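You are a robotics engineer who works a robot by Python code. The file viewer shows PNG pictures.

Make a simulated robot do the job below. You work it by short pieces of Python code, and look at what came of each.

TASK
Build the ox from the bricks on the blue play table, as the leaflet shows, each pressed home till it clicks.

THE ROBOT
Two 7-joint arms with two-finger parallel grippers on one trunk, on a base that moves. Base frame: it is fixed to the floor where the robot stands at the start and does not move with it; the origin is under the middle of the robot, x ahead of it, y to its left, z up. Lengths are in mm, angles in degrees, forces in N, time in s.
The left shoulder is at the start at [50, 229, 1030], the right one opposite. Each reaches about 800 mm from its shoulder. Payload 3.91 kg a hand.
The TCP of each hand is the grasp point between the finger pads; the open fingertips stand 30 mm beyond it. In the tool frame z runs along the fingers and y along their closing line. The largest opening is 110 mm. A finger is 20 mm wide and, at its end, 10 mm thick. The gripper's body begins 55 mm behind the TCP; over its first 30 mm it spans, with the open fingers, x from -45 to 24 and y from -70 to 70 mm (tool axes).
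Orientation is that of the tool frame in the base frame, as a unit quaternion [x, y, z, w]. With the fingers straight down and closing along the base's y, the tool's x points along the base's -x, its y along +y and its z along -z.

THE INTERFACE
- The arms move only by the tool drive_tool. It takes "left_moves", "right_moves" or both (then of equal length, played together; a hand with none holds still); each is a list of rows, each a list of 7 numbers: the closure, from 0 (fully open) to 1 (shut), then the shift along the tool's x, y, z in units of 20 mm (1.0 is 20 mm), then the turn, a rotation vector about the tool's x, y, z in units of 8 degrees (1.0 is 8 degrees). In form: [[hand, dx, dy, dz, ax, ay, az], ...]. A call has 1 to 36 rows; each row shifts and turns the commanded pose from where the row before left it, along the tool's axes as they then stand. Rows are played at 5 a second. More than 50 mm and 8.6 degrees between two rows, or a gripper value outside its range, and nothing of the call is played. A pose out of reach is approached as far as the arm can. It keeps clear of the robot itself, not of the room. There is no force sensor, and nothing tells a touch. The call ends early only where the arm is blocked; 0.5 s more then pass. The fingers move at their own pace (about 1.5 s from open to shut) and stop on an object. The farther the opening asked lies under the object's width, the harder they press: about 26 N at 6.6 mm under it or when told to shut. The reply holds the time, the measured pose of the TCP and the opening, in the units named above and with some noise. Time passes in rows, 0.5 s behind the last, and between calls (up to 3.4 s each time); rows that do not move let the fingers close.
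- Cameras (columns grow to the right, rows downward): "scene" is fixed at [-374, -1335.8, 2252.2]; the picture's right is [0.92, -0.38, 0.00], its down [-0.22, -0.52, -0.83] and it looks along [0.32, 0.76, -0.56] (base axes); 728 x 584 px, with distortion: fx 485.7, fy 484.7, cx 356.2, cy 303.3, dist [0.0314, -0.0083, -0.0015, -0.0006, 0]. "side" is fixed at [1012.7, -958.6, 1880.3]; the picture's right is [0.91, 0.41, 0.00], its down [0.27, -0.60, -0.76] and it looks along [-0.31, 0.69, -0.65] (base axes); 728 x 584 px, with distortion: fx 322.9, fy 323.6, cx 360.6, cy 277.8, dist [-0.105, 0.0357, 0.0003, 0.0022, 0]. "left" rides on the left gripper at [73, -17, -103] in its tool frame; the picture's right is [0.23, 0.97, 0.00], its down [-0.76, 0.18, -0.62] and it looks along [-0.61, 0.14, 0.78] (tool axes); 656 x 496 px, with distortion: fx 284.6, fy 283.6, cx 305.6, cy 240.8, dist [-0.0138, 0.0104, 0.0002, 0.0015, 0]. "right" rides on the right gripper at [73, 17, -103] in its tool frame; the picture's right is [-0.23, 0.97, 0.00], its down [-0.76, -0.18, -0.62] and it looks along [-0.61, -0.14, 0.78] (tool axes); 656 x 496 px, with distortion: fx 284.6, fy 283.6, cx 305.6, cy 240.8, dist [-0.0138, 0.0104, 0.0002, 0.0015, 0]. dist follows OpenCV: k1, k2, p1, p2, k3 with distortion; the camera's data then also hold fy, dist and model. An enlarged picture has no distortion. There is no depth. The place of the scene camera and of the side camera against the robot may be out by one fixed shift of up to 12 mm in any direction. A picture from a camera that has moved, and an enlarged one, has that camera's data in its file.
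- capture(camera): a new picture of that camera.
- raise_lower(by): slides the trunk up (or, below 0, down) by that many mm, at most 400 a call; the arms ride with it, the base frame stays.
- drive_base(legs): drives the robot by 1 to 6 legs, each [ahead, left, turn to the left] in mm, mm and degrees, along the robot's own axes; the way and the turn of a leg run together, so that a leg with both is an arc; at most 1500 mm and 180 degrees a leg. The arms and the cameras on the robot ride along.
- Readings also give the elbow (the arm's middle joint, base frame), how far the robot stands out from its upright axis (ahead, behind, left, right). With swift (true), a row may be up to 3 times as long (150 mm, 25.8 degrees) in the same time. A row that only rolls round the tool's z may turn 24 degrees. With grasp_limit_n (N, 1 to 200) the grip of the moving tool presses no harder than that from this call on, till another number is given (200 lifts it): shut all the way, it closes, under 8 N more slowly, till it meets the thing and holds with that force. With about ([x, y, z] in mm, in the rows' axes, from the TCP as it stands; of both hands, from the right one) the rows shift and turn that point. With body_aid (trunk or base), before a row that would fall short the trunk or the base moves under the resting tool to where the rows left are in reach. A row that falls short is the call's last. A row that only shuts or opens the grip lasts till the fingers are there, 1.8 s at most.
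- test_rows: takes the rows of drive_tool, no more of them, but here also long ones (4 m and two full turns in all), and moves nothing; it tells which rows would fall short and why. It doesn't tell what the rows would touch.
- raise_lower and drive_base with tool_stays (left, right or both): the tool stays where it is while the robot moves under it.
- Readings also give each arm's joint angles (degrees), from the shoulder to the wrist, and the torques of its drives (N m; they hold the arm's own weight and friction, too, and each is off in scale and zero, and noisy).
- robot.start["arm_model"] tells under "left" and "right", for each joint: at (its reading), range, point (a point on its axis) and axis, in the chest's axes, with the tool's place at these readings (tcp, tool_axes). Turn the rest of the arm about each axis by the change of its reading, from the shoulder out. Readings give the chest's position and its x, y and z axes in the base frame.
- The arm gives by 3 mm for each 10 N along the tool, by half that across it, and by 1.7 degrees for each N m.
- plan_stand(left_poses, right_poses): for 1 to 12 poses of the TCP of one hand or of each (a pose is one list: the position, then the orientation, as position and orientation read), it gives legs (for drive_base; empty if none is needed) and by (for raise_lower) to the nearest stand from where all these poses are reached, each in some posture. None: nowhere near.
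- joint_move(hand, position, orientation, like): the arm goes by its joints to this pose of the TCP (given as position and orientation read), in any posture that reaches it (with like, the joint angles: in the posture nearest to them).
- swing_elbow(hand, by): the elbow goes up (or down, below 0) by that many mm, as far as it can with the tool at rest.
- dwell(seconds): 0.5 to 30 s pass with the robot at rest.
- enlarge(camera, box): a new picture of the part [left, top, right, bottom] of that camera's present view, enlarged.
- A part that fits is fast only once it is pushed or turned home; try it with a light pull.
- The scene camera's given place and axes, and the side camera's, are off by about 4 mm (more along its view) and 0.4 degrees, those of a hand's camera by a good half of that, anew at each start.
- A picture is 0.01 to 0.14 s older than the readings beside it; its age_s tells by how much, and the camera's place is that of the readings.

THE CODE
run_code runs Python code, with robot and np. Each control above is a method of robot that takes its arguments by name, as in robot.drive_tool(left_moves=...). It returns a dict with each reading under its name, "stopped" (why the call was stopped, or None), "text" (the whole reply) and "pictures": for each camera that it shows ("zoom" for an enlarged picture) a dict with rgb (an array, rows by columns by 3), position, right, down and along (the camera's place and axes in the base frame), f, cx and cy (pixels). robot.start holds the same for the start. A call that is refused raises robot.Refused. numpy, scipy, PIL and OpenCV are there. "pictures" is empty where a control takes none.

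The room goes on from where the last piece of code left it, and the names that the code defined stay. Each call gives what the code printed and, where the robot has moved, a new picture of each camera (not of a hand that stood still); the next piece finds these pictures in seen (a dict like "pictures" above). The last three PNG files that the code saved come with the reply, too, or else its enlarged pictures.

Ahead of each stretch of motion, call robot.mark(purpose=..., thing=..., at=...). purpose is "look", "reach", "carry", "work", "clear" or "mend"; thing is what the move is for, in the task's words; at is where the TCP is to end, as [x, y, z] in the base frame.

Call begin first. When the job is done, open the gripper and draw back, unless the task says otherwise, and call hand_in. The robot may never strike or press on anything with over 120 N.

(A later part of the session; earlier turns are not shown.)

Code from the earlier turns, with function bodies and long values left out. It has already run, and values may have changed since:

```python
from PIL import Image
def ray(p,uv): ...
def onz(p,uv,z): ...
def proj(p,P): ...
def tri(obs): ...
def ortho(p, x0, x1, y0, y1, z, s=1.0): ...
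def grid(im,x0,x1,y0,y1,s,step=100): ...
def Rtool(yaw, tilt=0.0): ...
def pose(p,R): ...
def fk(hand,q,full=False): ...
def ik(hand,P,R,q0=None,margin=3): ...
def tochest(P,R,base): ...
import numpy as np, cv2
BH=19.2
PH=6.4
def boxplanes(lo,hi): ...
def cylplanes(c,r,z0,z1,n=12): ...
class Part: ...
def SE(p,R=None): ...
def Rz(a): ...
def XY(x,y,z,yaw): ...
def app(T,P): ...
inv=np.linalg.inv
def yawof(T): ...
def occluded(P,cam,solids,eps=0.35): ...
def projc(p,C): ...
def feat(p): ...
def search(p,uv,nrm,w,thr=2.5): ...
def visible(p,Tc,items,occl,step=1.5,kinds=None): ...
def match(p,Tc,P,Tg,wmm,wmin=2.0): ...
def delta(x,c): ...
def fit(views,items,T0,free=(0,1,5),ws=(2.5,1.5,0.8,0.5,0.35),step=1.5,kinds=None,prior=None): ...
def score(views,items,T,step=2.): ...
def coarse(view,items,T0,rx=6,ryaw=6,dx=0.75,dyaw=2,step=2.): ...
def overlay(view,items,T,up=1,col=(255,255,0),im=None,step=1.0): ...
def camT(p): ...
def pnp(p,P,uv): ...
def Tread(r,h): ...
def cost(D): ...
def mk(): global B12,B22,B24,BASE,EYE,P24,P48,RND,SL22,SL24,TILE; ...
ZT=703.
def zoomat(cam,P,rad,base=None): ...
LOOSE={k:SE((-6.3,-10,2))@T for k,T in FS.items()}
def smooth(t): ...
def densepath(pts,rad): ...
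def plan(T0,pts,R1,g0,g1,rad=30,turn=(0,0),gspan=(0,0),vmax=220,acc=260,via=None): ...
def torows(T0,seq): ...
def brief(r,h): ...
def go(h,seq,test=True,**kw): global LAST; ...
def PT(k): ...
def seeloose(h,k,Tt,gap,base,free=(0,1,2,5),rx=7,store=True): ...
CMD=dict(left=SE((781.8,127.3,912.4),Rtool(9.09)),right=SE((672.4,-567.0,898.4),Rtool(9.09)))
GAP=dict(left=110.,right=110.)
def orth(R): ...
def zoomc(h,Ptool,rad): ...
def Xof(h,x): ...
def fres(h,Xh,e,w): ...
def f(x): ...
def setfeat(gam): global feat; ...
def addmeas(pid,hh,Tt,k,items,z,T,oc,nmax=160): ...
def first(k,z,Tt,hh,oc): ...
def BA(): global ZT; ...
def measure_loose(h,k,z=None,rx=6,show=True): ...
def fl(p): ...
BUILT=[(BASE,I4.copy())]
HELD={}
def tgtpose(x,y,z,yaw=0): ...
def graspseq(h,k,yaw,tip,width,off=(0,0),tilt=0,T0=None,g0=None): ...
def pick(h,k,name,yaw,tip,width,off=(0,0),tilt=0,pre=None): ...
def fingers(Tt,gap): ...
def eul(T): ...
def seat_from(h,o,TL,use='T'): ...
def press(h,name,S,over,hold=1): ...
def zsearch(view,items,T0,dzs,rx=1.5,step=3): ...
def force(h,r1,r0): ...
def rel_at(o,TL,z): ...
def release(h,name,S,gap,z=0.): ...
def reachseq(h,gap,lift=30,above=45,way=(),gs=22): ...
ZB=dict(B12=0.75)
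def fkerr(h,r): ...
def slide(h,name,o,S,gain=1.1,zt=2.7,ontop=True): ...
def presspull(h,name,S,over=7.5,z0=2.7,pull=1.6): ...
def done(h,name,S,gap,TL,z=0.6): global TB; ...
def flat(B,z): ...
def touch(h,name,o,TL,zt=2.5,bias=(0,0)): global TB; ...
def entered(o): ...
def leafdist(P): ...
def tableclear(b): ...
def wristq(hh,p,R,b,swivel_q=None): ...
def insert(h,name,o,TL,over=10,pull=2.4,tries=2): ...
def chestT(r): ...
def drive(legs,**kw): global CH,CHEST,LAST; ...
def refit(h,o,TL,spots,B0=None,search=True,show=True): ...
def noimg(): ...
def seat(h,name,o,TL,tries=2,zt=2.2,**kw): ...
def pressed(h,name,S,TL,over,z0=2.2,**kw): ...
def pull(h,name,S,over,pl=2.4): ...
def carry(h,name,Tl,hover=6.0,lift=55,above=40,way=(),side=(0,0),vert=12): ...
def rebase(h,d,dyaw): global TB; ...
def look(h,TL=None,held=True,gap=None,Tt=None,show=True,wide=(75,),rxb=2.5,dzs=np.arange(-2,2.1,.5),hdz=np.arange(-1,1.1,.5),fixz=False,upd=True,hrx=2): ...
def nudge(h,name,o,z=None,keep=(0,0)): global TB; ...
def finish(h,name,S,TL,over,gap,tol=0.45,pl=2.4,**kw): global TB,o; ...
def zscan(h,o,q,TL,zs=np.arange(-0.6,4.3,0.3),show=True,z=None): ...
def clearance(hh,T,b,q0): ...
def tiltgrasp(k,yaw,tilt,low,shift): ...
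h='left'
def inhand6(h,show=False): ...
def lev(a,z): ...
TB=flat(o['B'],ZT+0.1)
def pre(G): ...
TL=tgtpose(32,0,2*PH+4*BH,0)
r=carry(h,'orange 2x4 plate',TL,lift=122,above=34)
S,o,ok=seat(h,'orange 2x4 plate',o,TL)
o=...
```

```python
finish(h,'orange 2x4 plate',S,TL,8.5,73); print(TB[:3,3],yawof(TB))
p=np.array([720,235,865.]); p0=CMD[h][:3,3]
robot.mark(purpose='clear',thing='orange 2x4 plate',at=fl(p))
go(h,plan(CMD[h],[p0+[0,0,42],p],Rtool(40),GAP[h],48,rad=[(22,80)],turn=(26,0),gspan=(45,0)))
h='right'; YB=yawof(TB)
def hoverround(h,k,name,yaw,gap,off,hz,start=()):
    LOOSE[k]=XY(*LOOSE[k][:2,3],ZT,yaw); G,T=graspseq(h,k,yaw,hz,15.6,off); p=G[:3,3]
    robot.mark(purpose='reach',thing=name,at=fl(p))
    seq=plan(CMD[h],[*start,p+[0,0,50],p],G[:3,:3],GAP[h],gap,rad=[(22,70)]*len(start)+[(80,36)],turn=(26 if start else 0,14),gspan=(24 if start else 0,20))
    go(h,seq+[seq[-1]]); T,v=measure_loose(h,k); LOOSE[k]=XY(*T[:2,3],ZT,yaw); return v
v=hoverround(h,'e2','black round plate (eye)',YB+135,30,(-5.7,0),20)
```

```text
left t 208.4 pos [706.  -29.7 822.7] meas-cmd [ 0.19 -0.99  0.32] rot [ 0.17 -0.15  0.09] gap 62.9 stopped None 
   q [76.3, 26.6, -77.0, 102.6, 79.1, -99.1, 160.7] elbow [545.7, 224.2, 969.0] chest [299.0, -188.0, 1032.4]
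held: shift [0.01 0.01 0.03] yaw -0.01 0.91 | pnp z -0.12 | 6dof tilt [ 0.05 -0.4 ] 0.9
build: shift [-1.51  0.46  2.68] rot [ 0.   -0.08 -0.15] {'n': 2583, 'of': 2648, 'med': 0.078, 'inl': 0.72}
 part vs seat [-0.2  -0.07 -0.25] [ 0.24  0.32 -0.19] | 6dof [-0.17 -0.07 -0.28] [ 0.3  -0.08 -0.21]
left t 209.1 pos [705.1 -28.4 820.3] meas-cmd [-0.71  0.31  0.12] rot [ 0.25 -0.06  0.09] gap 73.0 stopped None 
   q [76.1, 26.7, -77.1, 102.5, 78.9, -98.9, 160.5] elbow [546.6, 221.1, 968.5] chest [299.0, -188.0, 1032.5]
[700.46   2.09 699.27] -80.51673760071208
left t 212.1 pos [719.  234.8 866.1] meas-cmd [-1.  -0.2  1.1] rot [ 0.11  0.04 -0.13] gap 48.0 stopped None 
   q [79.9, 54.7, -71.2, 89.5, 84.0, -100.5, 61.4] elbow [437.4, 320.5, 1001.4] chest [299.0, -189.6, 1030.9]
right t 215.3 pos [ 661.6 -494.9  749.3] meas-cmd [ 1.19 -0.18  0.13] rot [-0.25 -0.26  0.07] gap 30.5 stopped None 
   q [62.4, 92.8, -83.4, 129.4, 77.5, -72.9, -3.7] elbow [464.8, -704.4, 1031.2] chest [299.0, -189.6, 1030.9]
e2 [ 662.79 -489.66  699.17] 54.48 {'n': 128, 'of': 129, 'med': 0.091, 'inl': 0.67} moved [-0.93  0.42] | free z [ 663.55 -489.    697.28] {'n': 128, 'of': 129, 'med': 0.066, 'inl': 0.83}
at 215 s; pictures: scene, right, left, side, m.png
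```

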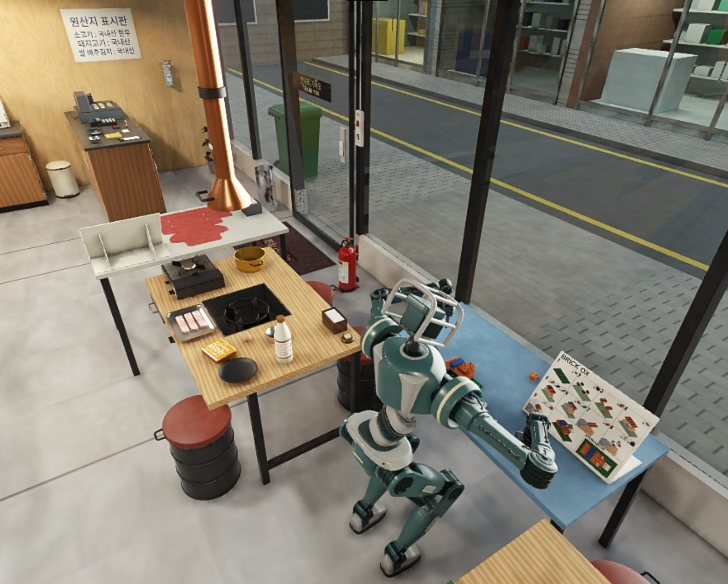

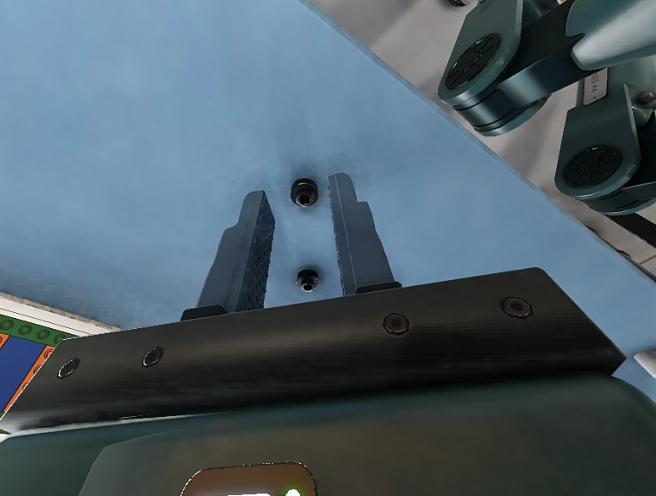

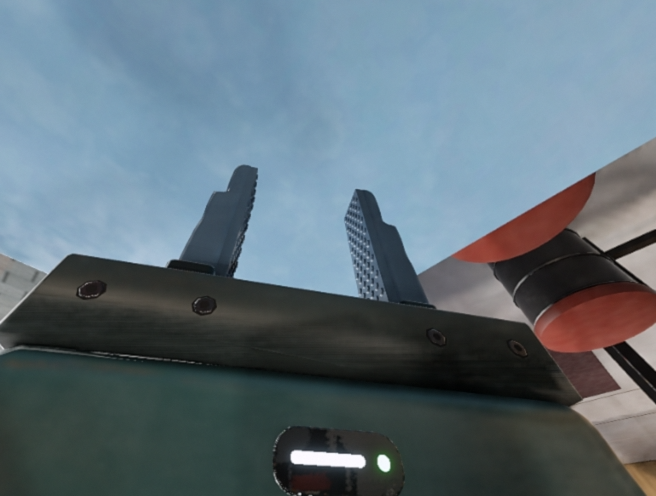

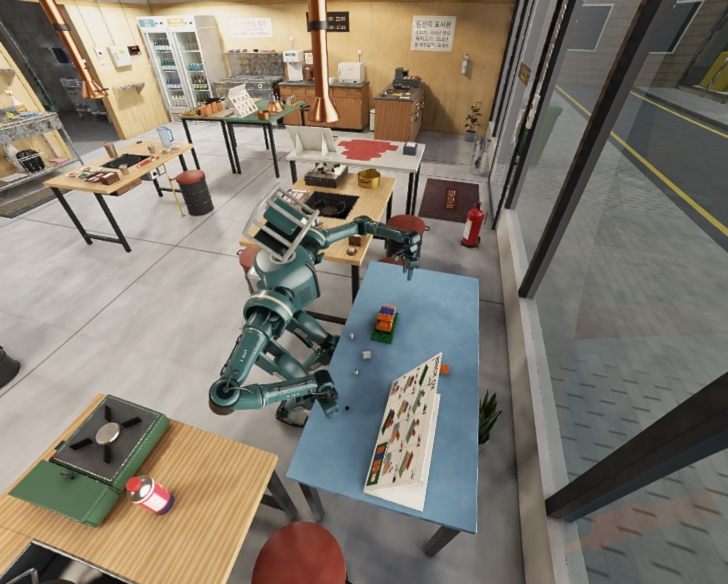

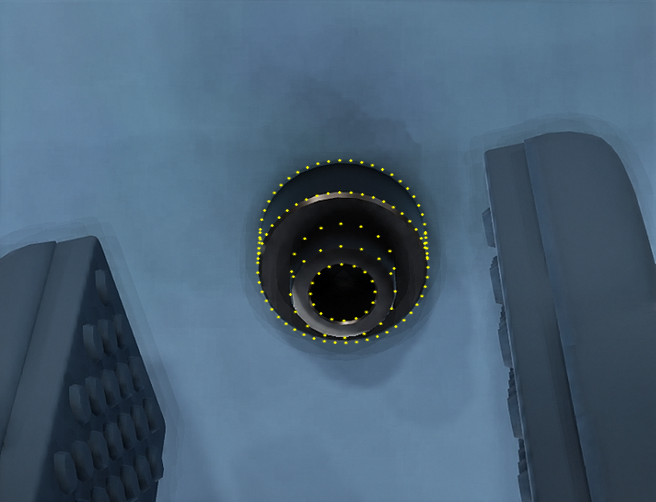

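```python
r=pick(h,'e2','black round plate (eye)',YB+135,2.1,15.6,off=(-5.7,0))
assert 12<r['right_finger_gap']<17
HELD[h]=(HELD[h][0],SE((0,0,-1.0))@HELD[h][1]); print(HELD[h][1][:3,3])
ZH=3*PH+4*BH
TL=tgtpose(40,-24,ZH,135); ZB['EYE']=1.3; TB=flat(TB,ZT+0.3)
r=carry(h,'black round plate (eye)',TL,lift=110,above=38,hover=6.5); r0=r
o=look(h,TL,rxb=3,fixz=True,wide=(65,))
```

```text
right t 216.9 pos [ 661.5 -493.7  730.9] meas-cmd [ 2.02  0.6  -0.37] rot [-0.25 -0.26  0.07] gap 15.0 stopped None 
   q [60.3, 91.4, -84.9, 128.2, 74.9, -70.2, -2.8] elbow [471.1, -700.9, 1026.2] chest [299.0, -189.6, 1030.9]
[-5.7  0.  31.1]
right t 221.2 pos [682.  -45.2 833.7] meas-cmd [1.93 0.76 0.63] rot [-0.25 -0.26  0.07] gap 15.0 stopped None 
   q [81.6, 5.1, -82.5, 90.6, 81.7, -96.4, 42.3] elbow [698.9, -347.2, 990.0] chest [298.1, -188.9, 1033.8]
held: shift [-0.84  0.13  0.  ] yaw -0.00 0.7 | pnp z -2.59 | 6dof tilt [ 0.34 -0.73] 0.77
build: shift [ 1.08 -3.16 -1.13] rot [-0.17 -0.37 -0.2 ] {'n': 2480, 'of': 2493, 'med': 0.084, 'inl': 0.71}
 part vs seat [0.16 2.31 7.31] [0.17 0.37 0.2 ] | 6dof [-0.6   3.68  5.1 ] [0.44 1.13 0.2 ]
at 221 s; pictures: scene, right, side, m.png
```

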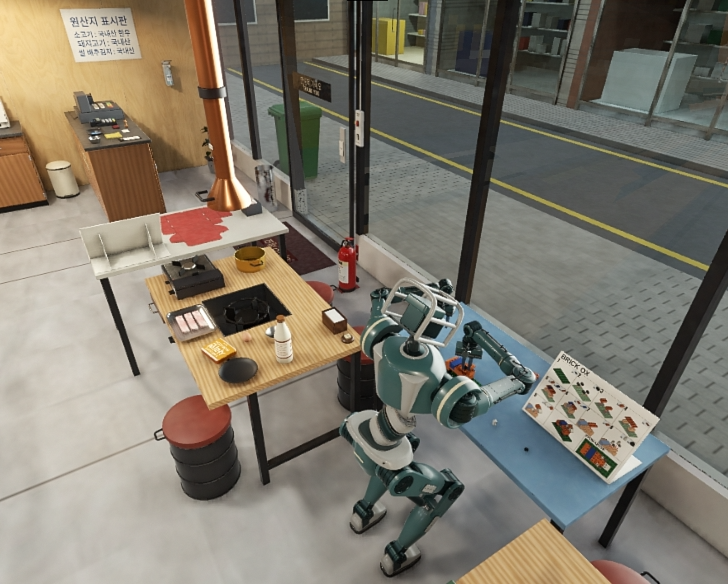

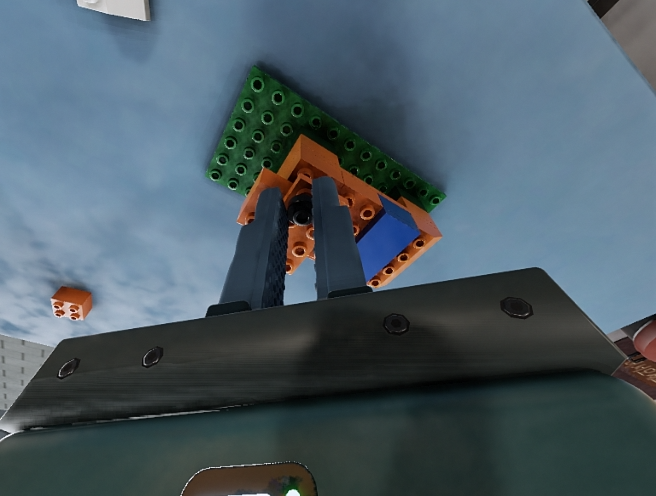

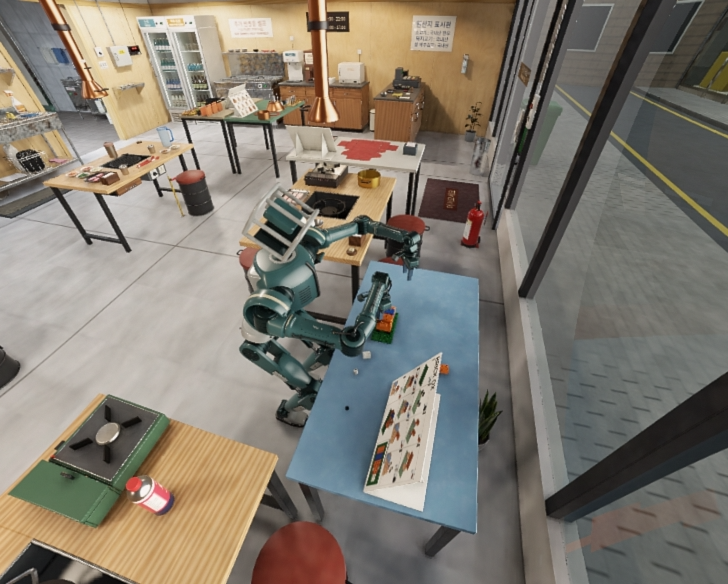

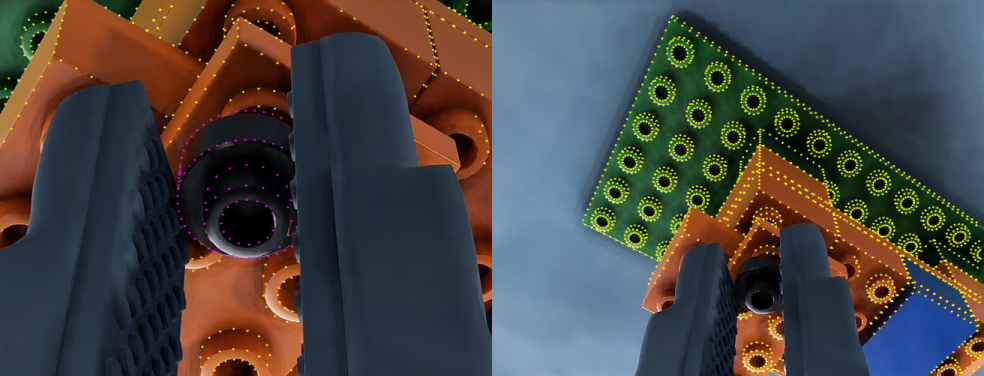

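```python
nudge(h,'black round plate (eye)',o,5.5)
o=look(h,TL,fixz=True,wide=(65,),show=False)
S=touch(h,'black round plate (eye)',o,TL,zt=2.2)
o=look(h,TL,fixz=True,wide=(65,))
```

```text
right t 221.9 pos [680.1 -45.3 832.8] meas-cmd [2.34 0.87 1.54] rot [-0.25 -0.26  0.07] gap 15.0 stopped None 
   q [81.4, 5.2, -82.6, 91.3, 81.5, -96.4, 42.8] elbow [697.2, -347.0, 987.8] chest [298.1, -188.9, 1033.8]
held: shift [-0.   -0.02  0.  ] yaw -0.00 0.63 | pnp z -2.88 | 6dof tilt [ 0.06 -0.41] 0.76
build: shift [-0.63  0.37 -0.3 ] rot [-0.03 -0.01 -0.02] {'n': 2486, 'of': 2505, 'med': 0.084, 'inl': 0.72}
 part vs seat [ 0.66 -0.39  5.77] [0.2  0.38 0.22] | 6dof [-0.21  1.33  2.9 ] [0.45 0.71 0.22]
right t 223.0 pos [680.5 -45.  830.5] meas-cmd [2.46 0.46 2.81] rot [-0.25 -0.26  0.07] gap 15.0 stopped None 
   q [81.3, 5.0, -82.7, 90.8, 81.3, -96.3, 42.5] elbow [695.2, -344.7, 991.8] chest [297.9, -189.0, 1033.8]
held: shift [-0.01  0.01  0.  ] yaw 0.00 0.69 | pnp z -2.98 | 6dof tilt [-0.28  2.01] 0.69
build: shift [ 0.29 -0.54 -2.15] rot [-0.01  0.02  0.01] {'n': 2559, 'of': 2580, 'med': 0.087, 'inl': 0.71}
 part vs seat [-0.34  0.51  4.37] [0.21 0.37 0.22] | 6dof [-1.22  2.24  1.33] [-1.02 -1.26  0.22]
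at 223 s; pictures: scene, side, m.png
```

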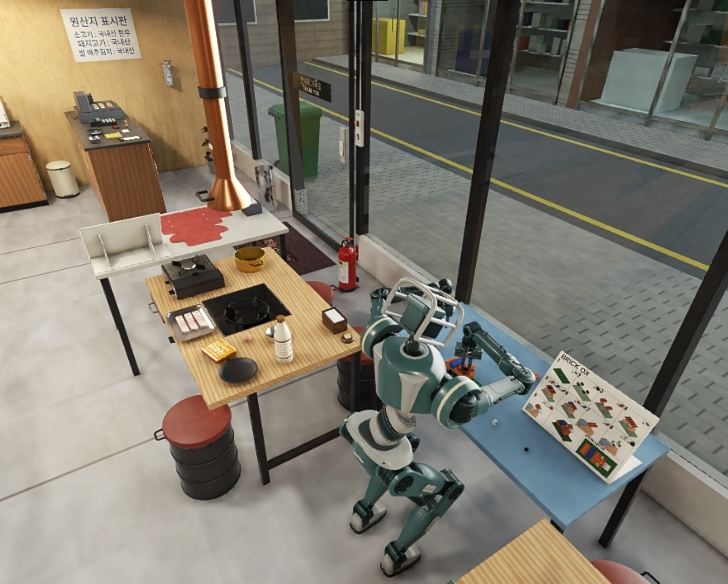

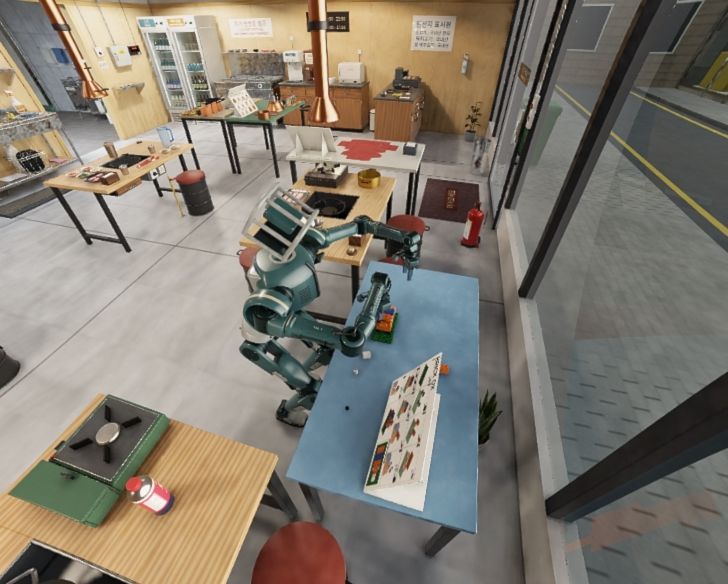

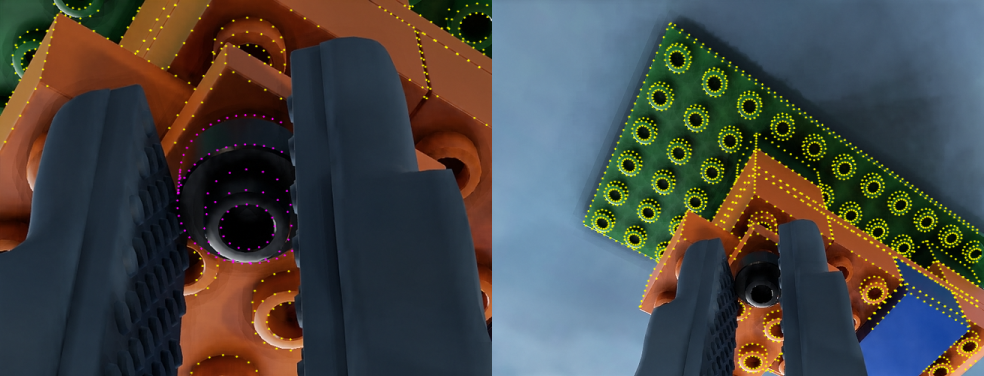

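```python
def ontop(h,o):
    """the part stands on the stud tops: take that as its depth in the hand"""
    q=PT(HELD[h][0]); T=o['T'].copy(); c=o['v1'][1][:3,3]; dz=4.18-o['E'][2,3]
    T[:3,3]+=(c-T[:3,3]-[0,0,q.h])*dz/(c[2]-T[2,3]-q.h); HELD[h]=(HELD[h][0],inv(o['Tt'])@T)
ontop(h,o)
S=slide(h,'black round plate (eye)',o,S,zt=2.4)
o=look(h,TL,fixz=True,wide=(65,))
```

```text
slide [ 0.43 -0.67]
right t 223.6 pos [679.6 -46.4 830.6] meas-cmd [ 2.15 -0.4   2.71] rot [-0.1  -0.31  0.07] gap 15.0 stopped None 
   q [81.2, 5.1, -82.8, 91.2, 81.2, -96.2, 42.8] elbow [695.4, -348.0, 989.9] chest [298.0, -188.9, 1033.7]
held: shift [ 0.01 -0.03  0.  ] yaw 0.00 0.65 | pnp z -2.68 | 6dof tilt [-0.57  1.  ] 0.71
build: shift [ 0.34 -0.19 -1.25] rot [-0.08  0.01 -0.01] {'n': 2546, 'of': 2567, 'med': 0.086, 'inl': 0.72}
 part vs seat [ 0.02 -0.48  3.44] [0.28 0.37 0.23] | 6dof [-0.74  1.12  0.78] [-0.03 -0.75  0.23]
at 224 s; pictures: scene, side, m.png
```

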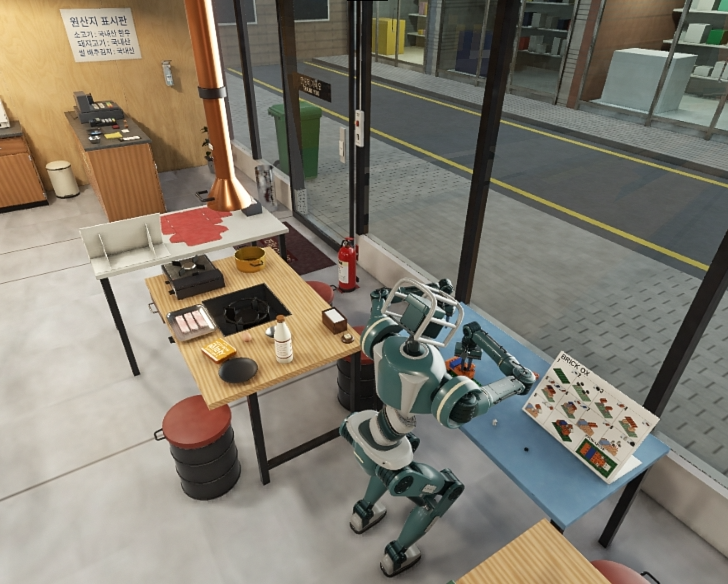

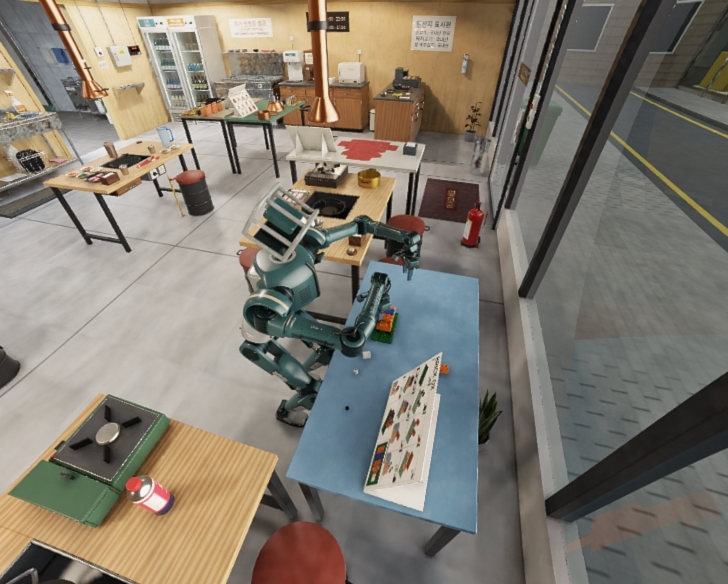

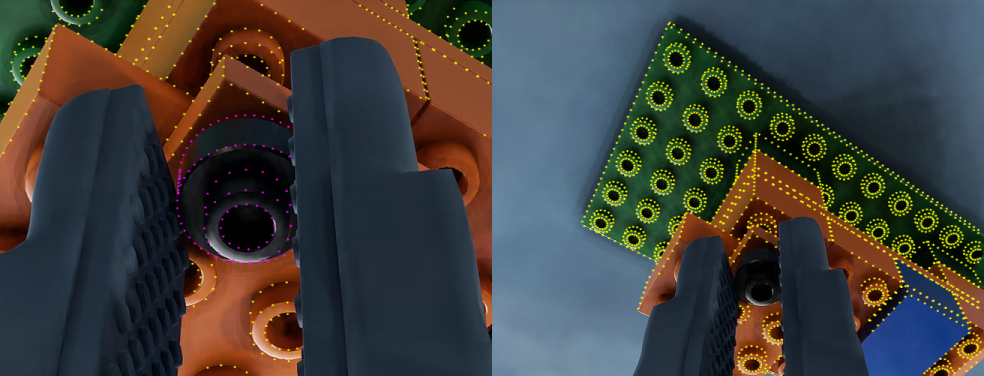

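```python
presspull(h,'black round plate (eye)',S,over=4.2,z0=2.4,pull=None)
o=look(h,TL,Tt=S,rxb=1.5,dzs=np.arange(-4,2.1,.5),fixz=True,wide=(65,),hrx=0.5)
```

```text
right t 224.5 pos [679.6 -45.6 826.3] meas-cmd [2.15 0.4  5.01] rot [-0.1  -0.31  0.07] gap 15.0 stopped None 
   q [80.8, 5.1, -83.0, 91.1, 80.8, -95.9, 42.7] elbow [697.5, -344.1, 986.6] chest [297.2, -190.2, 1033.1]
force [-0.51 -0.04 -9.8 ]
held: shift [-0.03 -0.05  0.  ] yaw 0.00 0.75 | pnp z -0.94 | 6dof tilt [-0.25  0.84] 0.8
build: shift [ 0.43 -0.26 -0.22] rot [-0.11 -0.04 -0.  ] {'n': 2548, 'of': 2578, 'med': 0.084, 'inl': 0.71}
 part vs seat [ 0.05 -0.45 -0.04] [0.31 0.42 0.22] | 6dof [-0.01 -0.23 -0.56] [-0.1  -0.35  0.22]
at 225 s; pictures: scene, right, side, m.png
```

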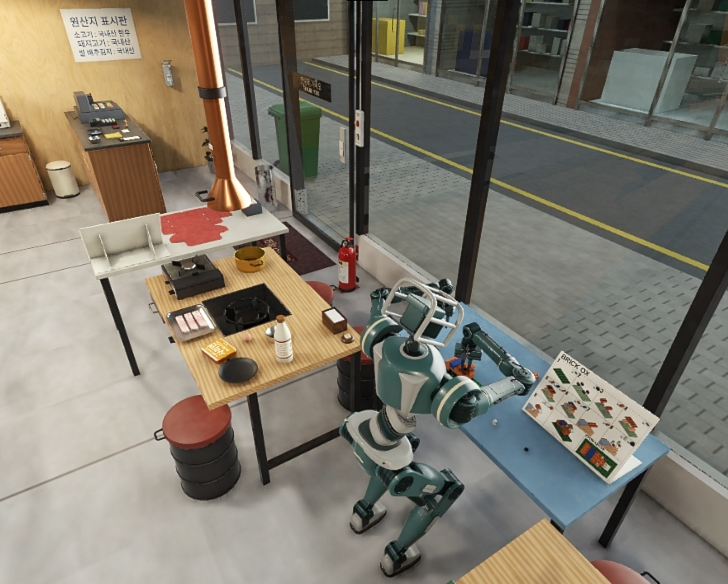

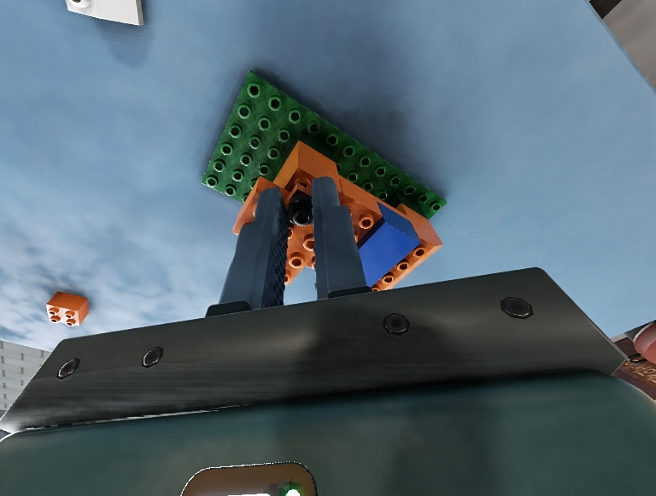

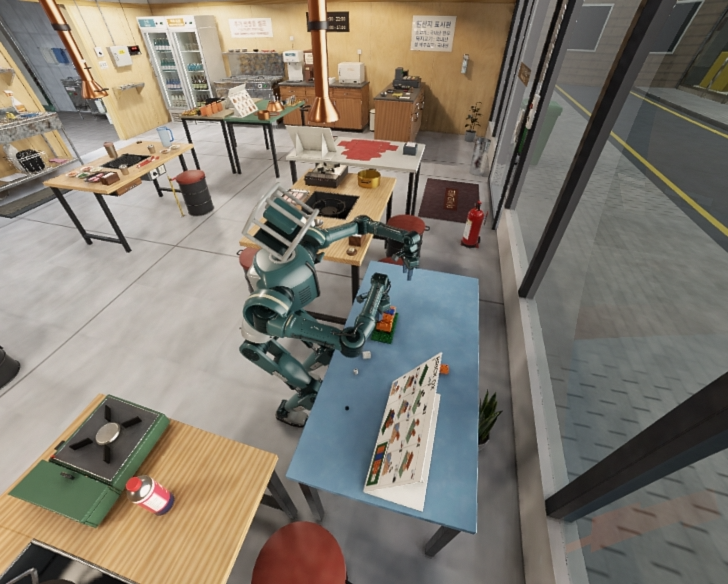

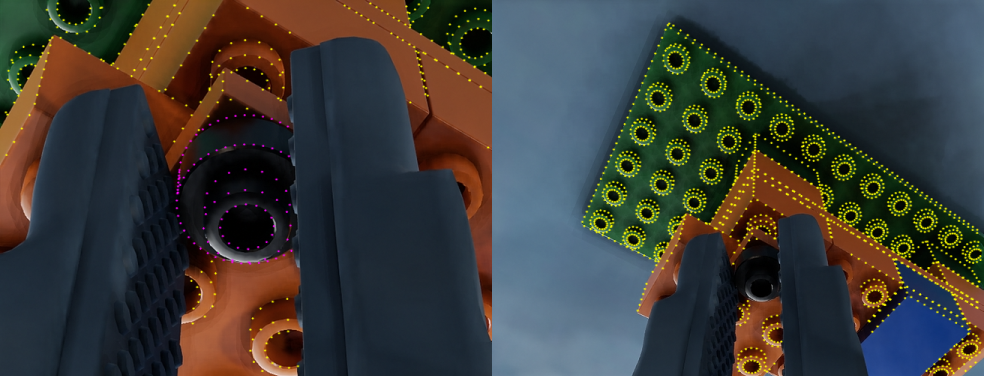

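```python
def topfit(o,TL,zmin=50,free=(0,1)):
    top=[(q,t) for q,t in BUILT if t[2,3]>zmin and t[0,3]>-10]; rest=[(o['B']@t,q.sol) for q,t in BUILT if not(t[2,3]>zmin and t[0,3]>-10)]
    v=o['vs'][0]; B,i=fit([(v[0],v[1],v[2]+rest)],top,o['B'],free=free,ws=(0.6,0.4,0.3),step=1,kinds=['si','so','e'])
    E=inv(B@SE(TL[:3,3]))@o['T']@inv(SE((0,0,0),TL[:3,:3])); print(' top-only',E[:3,3],i); return B,E
topfit(o,TL); topfit(o,TL,free=(0,1,2))
pull(h,'black round plate (eye)',S,4.2,pl=2.0)
o=look(h,TL,rxb=1.5,dzs=np.arange(-2,3.1,.5),fixz=True,wide=(65,),hrx=0.5,show=False); topfit(o,TL);
```

```text
top-only [ 0.04 -0.34 -0.04] {'n': 133, 'of': 135, 'med': 0.057, 'inl': 0.86}
 top-only [ 0.1  -0.52  0.27] {'n': 135, 'of': 136, 'med': 0.041, 'inl': 0.78}
right t 225.4 pos [679.6 -45.6 826.7] meas-cmd [ 2.15  0.4  -0.79] rot [-0.2  -0.1   0.07] gap 15.0 stopped None 
   q [80.9, 5.1, -82.9, 91.0, 81.0, -96.1, 42.7] elbow [697.5, -344.1, 986.6] chest [299.0, -188.2, 1033.7]
held: shift [0. 0. 0.] yaw 0.00 0.79 | pnp z -0.84 | 6dof tilt [-0.39  0.74] 0.79
build: shift [ 0.34 -0.08  1.79] rot [-0.02  0.03 -0.03] {'n': 2509, 'of': 2533, 'med': 0.086, 'inl': 0.73}
 part vs seat [ 0.05 -0.46  0.03] [0.22 0.35 0.25] | 6dof [-0.02 -0.21 -0.51] [-0.02 -0.45  0.25]
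 top-only [ 0.05 -0.42  0.03] {'n': 133, 'of': 135, 'med': 0.042, 'inl': 0.77}
at 225 s; pictures: scene, side, m.png
```

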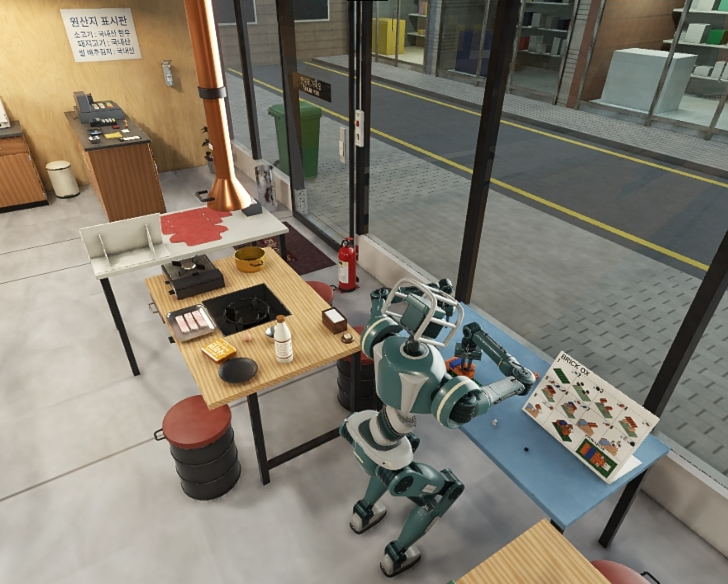

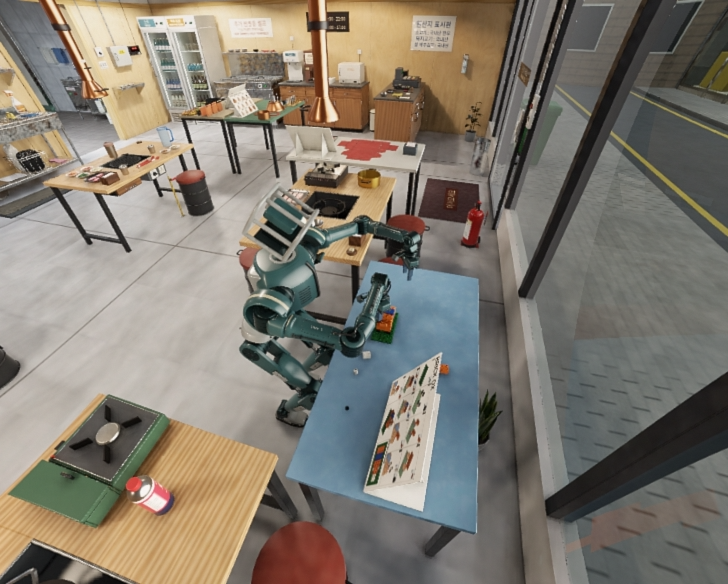

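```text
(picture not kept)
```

```python
robot.mark(purpose='work',thing='black round plate (eye)',at=fl(S[:3,3]+[0,0,3.3]))
go(h,[(SE((0,0,3.3))@S,GAP[h])]*2,test=False)
o=look(h,TL,rxb=1.5,dzs=np.arange(-1,4.1,.5),fixz=True,wide=(65,),hrx=0.5,show=False)
```

```text
right t 225.9 pos [679.  -45.6 829.1] meas-cmd [1.55 0.4  0.31] rot [-0.15 -0.21  0.07] gap 15.0 stopped None 
   q [81.1, 5.2, -82.7, 91.0, 81.2, -96.2, 42.6] elbow [696.4, -346.6, 988.5] chest [299.0, -188.3, 1033.8]
held: shift [-0.01  0.01  0.  ] yaw 0.00 0.82 | pnp z -0.70 | 6dof tilt [-0.36  0.9 ] 0.84
build: shift [ 1.34 -0.77  2.54] rot [-0.36 -0.57  0.06] {'n': 2478, 'of': 2508, 'med': 0.089, 'inl': 0.72}
 part vs seat [ 0.03 -0.41  0.03] [0.55 0.95 0.16] | 6dof [ 0.01 -0.25 -0.38] [0.17 0.06 0.16]
at 226 s; pictures: scene, side, m.png
```

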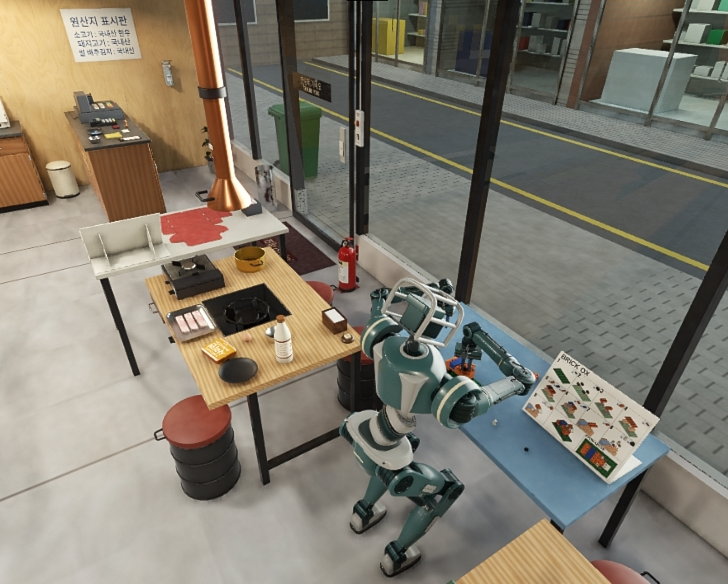

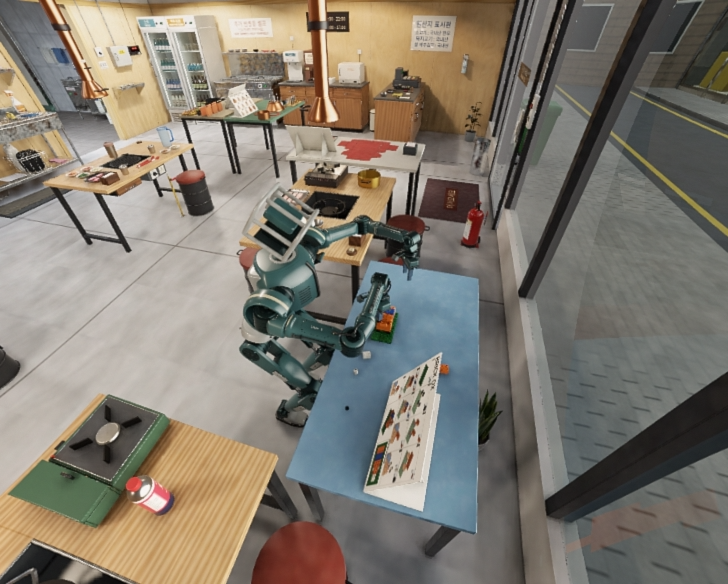

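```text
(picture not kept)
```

```python
import inspect
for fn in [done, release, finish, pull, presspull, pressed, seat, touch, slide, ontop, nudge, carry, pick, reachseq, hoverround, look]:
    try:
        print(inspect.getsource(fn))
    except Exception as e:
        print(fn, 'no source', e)
print(S, h, CMD, GAP)
```

```text
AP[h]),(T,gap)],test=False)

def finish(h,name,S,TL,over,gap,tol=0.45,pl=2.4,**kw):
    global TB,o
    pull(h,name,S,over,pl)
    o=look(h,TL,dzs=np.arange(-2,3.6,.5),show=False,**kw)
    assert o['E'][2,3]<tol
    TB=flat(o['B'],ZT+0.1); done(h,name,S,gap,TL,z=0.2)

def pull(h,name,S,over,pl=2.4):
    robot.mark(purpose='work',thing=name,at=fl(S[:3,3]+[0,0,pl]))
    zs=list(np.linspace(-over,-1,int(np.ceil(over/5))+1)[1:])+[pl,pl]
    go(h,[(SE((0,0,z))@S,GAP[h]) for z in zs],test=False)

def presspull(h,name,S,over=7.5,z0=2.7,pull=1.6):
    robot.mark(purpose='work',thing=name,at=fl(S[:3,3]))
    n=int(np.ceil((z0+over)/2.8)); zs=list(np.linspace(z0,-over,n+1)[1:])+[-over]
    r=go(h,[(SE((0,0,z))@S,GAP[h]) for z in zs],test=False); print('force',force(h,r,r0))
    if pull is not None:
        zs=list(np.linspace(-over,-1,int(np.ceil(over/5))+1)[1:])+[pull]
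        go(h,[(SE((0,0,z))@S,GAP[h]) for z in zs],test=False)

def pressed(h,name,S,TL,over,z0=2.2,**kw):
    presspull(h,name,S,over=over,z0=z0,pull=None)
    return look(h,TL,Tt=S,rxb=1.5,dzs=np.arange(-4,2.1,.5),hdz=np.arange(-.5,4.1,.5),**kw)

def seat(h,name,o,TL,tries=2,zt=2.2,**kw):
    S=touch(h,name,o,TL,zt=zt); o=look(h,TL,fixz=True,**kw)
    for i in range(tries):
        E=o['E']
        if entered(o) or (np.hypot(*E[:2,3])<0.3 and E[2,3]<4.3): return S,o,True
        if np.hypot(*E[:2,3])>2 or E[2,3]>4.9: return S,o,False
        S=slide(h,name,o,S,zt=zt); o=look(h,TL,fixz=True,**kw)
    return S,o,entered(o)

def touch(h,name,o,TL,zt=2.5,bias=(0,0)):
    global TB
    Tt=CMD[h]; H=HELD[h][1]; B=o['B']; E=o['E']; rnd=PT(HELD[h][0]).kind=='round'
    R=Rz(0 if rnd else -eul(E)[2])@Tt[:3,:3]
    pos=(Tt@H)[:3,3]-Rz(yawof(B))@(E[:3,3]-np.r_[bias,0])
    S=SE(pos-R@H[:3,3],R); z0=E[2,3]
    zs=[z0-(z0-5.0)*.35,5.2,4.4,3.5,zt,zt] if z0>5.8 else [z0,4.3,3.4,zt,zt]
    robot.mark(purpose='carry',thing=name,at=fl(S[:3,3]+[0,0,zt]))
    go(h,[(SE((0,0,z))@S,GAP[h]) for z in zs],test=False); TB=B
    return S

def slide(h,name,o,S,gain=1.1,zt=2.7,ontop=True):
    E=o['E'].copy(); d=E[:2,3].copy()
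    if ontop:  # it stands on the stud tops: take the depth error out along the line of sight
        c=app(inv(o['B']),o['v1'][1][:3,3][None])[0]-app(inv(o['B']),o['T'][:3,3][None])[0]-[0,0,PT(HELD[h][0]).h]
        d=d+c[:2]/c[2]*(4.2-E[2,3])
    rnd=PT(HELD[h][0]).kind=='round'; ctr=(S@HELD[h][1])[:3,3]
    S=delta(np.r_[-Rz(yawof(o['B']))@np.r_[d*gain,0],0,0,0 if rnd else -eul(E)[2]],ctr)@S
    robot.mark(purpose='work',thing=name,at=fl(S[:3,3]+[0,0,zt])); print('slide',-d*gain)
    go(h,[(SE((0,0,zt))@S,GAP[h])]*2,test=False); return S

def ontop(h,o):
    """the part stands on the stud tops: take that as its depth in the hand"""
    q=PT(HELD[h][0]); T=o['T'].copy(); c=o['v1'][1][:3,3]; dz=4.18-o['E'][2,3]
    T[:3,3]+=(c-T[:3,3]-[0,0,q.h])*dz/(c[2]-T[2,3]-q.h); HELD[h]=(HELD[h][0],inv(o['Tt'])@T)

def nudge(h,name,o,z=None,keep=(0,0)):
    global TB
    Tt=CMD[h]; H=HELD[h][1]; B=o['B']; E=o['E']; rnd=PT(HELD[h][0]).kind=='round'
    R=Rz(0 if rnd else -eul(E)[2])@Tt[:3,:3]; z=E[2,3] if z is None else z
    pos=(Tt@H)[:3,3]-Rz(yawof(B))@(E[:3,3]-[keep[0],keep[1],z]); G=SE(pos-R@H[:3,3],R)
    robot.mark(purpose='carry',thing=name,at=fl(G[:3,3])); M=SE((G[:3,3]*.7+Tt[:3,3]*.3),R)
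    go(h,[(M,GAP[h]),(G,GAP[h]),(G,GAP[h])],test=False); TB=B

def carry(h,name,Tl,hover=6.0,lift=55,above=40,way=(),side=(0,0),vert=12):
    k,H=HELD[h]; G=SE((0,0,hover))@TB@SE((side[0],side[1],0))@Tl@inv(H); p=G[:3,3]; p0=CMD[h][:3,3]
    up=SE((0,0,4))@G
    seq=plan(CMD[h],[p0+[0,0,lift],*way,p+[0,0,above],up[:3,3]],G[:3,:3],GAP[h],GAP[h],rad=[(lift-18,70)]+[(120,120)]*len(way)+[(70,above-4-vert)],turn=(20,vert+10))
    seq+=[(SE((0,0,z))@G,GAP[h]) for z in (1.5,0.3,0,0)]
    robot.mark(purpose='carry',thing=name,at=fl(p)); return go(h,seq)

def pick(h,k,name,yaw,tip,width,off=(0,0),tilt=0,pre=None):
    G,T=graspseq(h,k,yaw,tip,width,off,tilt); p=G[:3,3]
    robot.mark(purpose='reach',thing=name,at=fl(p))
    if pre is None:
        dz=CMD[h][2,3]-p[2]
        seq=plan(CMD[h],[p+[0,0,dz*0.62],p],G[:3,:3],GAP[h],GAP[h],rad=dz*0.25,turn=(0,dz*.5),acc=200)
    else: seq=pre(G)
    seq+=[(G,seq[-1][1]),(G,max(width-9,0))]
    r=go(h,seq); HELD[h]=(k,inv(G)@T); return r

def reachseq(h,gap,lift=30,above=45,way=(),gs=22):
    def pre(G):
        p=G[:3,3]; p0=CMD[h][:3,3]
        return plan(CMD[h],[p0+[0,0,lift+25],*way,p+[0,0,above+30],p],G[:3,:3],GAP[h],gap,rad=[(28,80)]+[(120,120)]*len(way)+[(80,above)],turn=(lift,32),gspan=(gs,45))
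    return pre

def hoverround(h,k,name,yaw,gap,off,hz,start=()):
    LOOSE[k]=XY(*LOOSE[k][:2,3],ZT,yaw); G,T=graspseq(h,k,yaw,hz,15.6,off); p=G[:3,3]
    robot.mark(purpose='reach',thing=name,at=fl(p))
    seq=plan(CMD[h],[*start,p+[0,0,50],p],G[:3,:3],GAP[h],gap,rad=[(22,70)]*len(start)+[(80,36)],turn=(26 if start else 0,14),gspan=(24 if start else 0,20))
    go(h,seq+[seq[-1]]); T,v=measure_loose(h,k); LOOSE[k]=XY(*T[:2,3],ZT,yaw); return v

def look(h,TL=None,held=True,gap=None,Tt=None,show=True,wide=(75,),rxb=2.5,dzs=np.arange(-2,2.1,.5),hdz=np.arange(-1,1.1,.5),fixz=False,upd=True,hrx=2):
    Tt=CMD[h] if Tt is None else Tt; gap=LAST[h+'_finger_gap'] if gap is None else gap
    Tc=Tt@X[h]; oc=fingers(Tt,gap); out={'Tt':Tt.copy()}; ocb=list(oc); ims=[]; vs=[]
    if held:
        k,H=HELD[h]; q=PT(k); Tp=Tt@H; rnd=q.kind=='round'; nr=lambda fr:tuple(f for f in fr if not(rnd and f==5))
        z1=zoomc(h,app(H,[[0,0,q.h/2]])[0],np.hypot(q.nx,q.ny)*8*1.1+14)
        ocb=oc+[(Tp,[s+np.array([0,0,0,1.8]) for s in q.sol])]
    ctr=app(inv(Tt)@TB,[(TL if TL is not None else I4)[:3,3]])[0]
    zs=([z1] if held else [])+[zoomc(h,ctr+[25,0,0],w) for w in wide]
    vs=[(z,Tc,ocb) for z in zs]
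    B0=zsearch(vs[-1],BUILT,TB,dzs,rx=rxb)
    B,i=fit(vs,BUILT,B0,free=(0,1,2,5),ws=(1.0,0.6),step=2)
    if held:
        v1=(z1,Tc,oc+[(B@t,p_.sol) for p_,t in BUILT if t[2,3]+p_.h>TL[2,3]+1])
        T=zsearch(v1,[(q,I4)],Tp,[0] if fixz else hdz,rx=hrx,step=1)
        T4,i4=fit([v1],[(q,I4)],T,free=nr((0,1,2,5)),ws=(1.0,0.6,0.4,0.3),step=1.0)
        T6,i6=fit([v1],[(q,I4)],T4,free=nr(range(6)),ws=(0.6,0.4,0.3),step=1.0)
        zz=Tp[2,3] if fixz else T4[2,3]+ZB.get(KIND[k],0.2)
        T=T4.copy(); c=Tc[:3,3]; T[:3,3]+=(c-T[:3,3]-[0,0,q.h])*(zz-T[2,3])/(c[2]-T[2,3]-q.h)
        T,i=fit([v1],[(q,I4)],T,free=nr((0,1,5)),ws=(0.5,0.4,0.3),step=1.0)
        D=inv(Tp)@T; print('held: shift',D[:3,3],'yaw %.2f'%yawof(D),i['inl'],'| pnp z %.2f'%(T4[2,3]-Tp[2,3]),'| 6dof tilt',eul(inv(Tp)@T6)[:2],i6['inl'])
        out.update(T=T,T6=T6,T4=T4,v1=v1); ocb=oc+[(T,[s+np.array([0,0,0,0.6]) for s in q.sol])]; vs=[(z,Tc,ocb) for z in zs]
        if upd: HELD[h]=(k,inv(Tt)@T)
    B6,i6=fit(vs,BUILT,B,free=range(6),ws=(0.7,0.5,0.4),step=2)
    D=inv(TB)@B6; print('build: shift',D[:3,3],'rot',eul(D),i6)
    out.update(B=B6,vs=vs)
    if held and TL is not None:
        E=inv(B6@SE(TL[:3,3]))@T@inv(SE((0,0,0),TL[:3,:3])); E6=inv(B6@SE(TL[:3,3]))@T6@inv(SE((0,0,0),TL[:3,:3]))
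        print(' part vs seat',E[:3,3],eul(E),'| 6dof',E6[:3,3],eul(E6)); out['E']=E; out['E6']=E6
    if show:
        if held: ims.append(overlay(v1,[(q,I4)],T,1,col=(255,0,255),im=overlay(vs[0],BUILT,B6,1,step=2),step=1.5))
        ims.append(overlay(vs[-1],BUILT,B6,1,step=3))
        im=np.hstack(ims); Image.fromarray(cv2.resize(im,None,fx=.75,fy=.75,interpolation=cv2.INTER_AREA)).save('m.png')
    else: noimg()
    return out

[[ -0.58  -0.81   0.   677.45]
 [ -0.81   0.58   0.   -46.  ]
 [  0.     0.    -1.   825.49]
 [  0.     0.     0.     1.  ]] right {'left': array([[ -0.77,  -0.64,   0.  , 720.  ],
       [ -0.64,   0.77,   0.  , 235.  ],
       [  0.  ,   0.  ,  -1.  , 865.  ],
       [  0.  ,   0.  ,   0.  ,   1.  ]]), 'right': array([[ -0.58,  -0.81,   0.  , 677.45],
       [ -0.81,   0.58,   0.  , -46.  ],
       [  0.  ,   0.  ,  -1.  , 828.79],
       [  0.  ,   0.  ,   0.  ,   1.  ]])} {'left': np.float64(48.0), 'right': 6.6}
at 226 s; pictures: none, as the robot has not moved
```

```python
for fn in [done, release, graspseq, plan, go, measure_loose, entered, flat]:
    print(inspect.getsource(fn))
print(TB, HELD, {k:(v[:3,3].round(1), round(yawof(v),1)) for k,v in LOOSE.items()})
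print(len(BUILT), ZH, YB)
```

```text
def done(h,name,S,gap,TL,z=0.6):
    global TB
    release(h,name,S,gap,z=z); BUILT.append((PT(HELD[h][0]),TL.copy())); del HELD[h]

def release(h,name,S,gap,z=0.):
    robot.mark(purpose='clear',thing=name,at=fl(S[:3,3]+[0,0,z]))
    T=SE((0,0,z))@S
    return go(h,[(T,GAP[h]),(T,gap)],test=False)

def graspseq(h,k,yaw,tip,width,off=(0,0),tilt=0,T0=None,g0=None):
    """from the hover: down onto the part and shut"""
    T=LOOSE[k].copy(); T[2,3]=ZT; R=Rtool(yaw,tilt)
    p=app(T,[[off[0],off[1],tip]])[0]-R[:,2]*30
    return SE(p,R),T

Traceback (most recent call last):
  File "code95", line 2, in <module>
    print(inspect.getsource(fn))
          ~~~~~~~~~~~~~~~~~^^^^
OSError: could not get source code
at 226 s; pictures: none, as the robot has not moved
```

```python
r=robot.capture(camera='right'); a=r['pictures']['right']['rgb']
r=robot.capture(camera='side'); b=r['pictures']['side']['rgb']
Image.fromarray(a).save('a.png'); Image.fromarray(b).save('b.png')
```

```text
at 226 s; pictures: a.png, b.png
```

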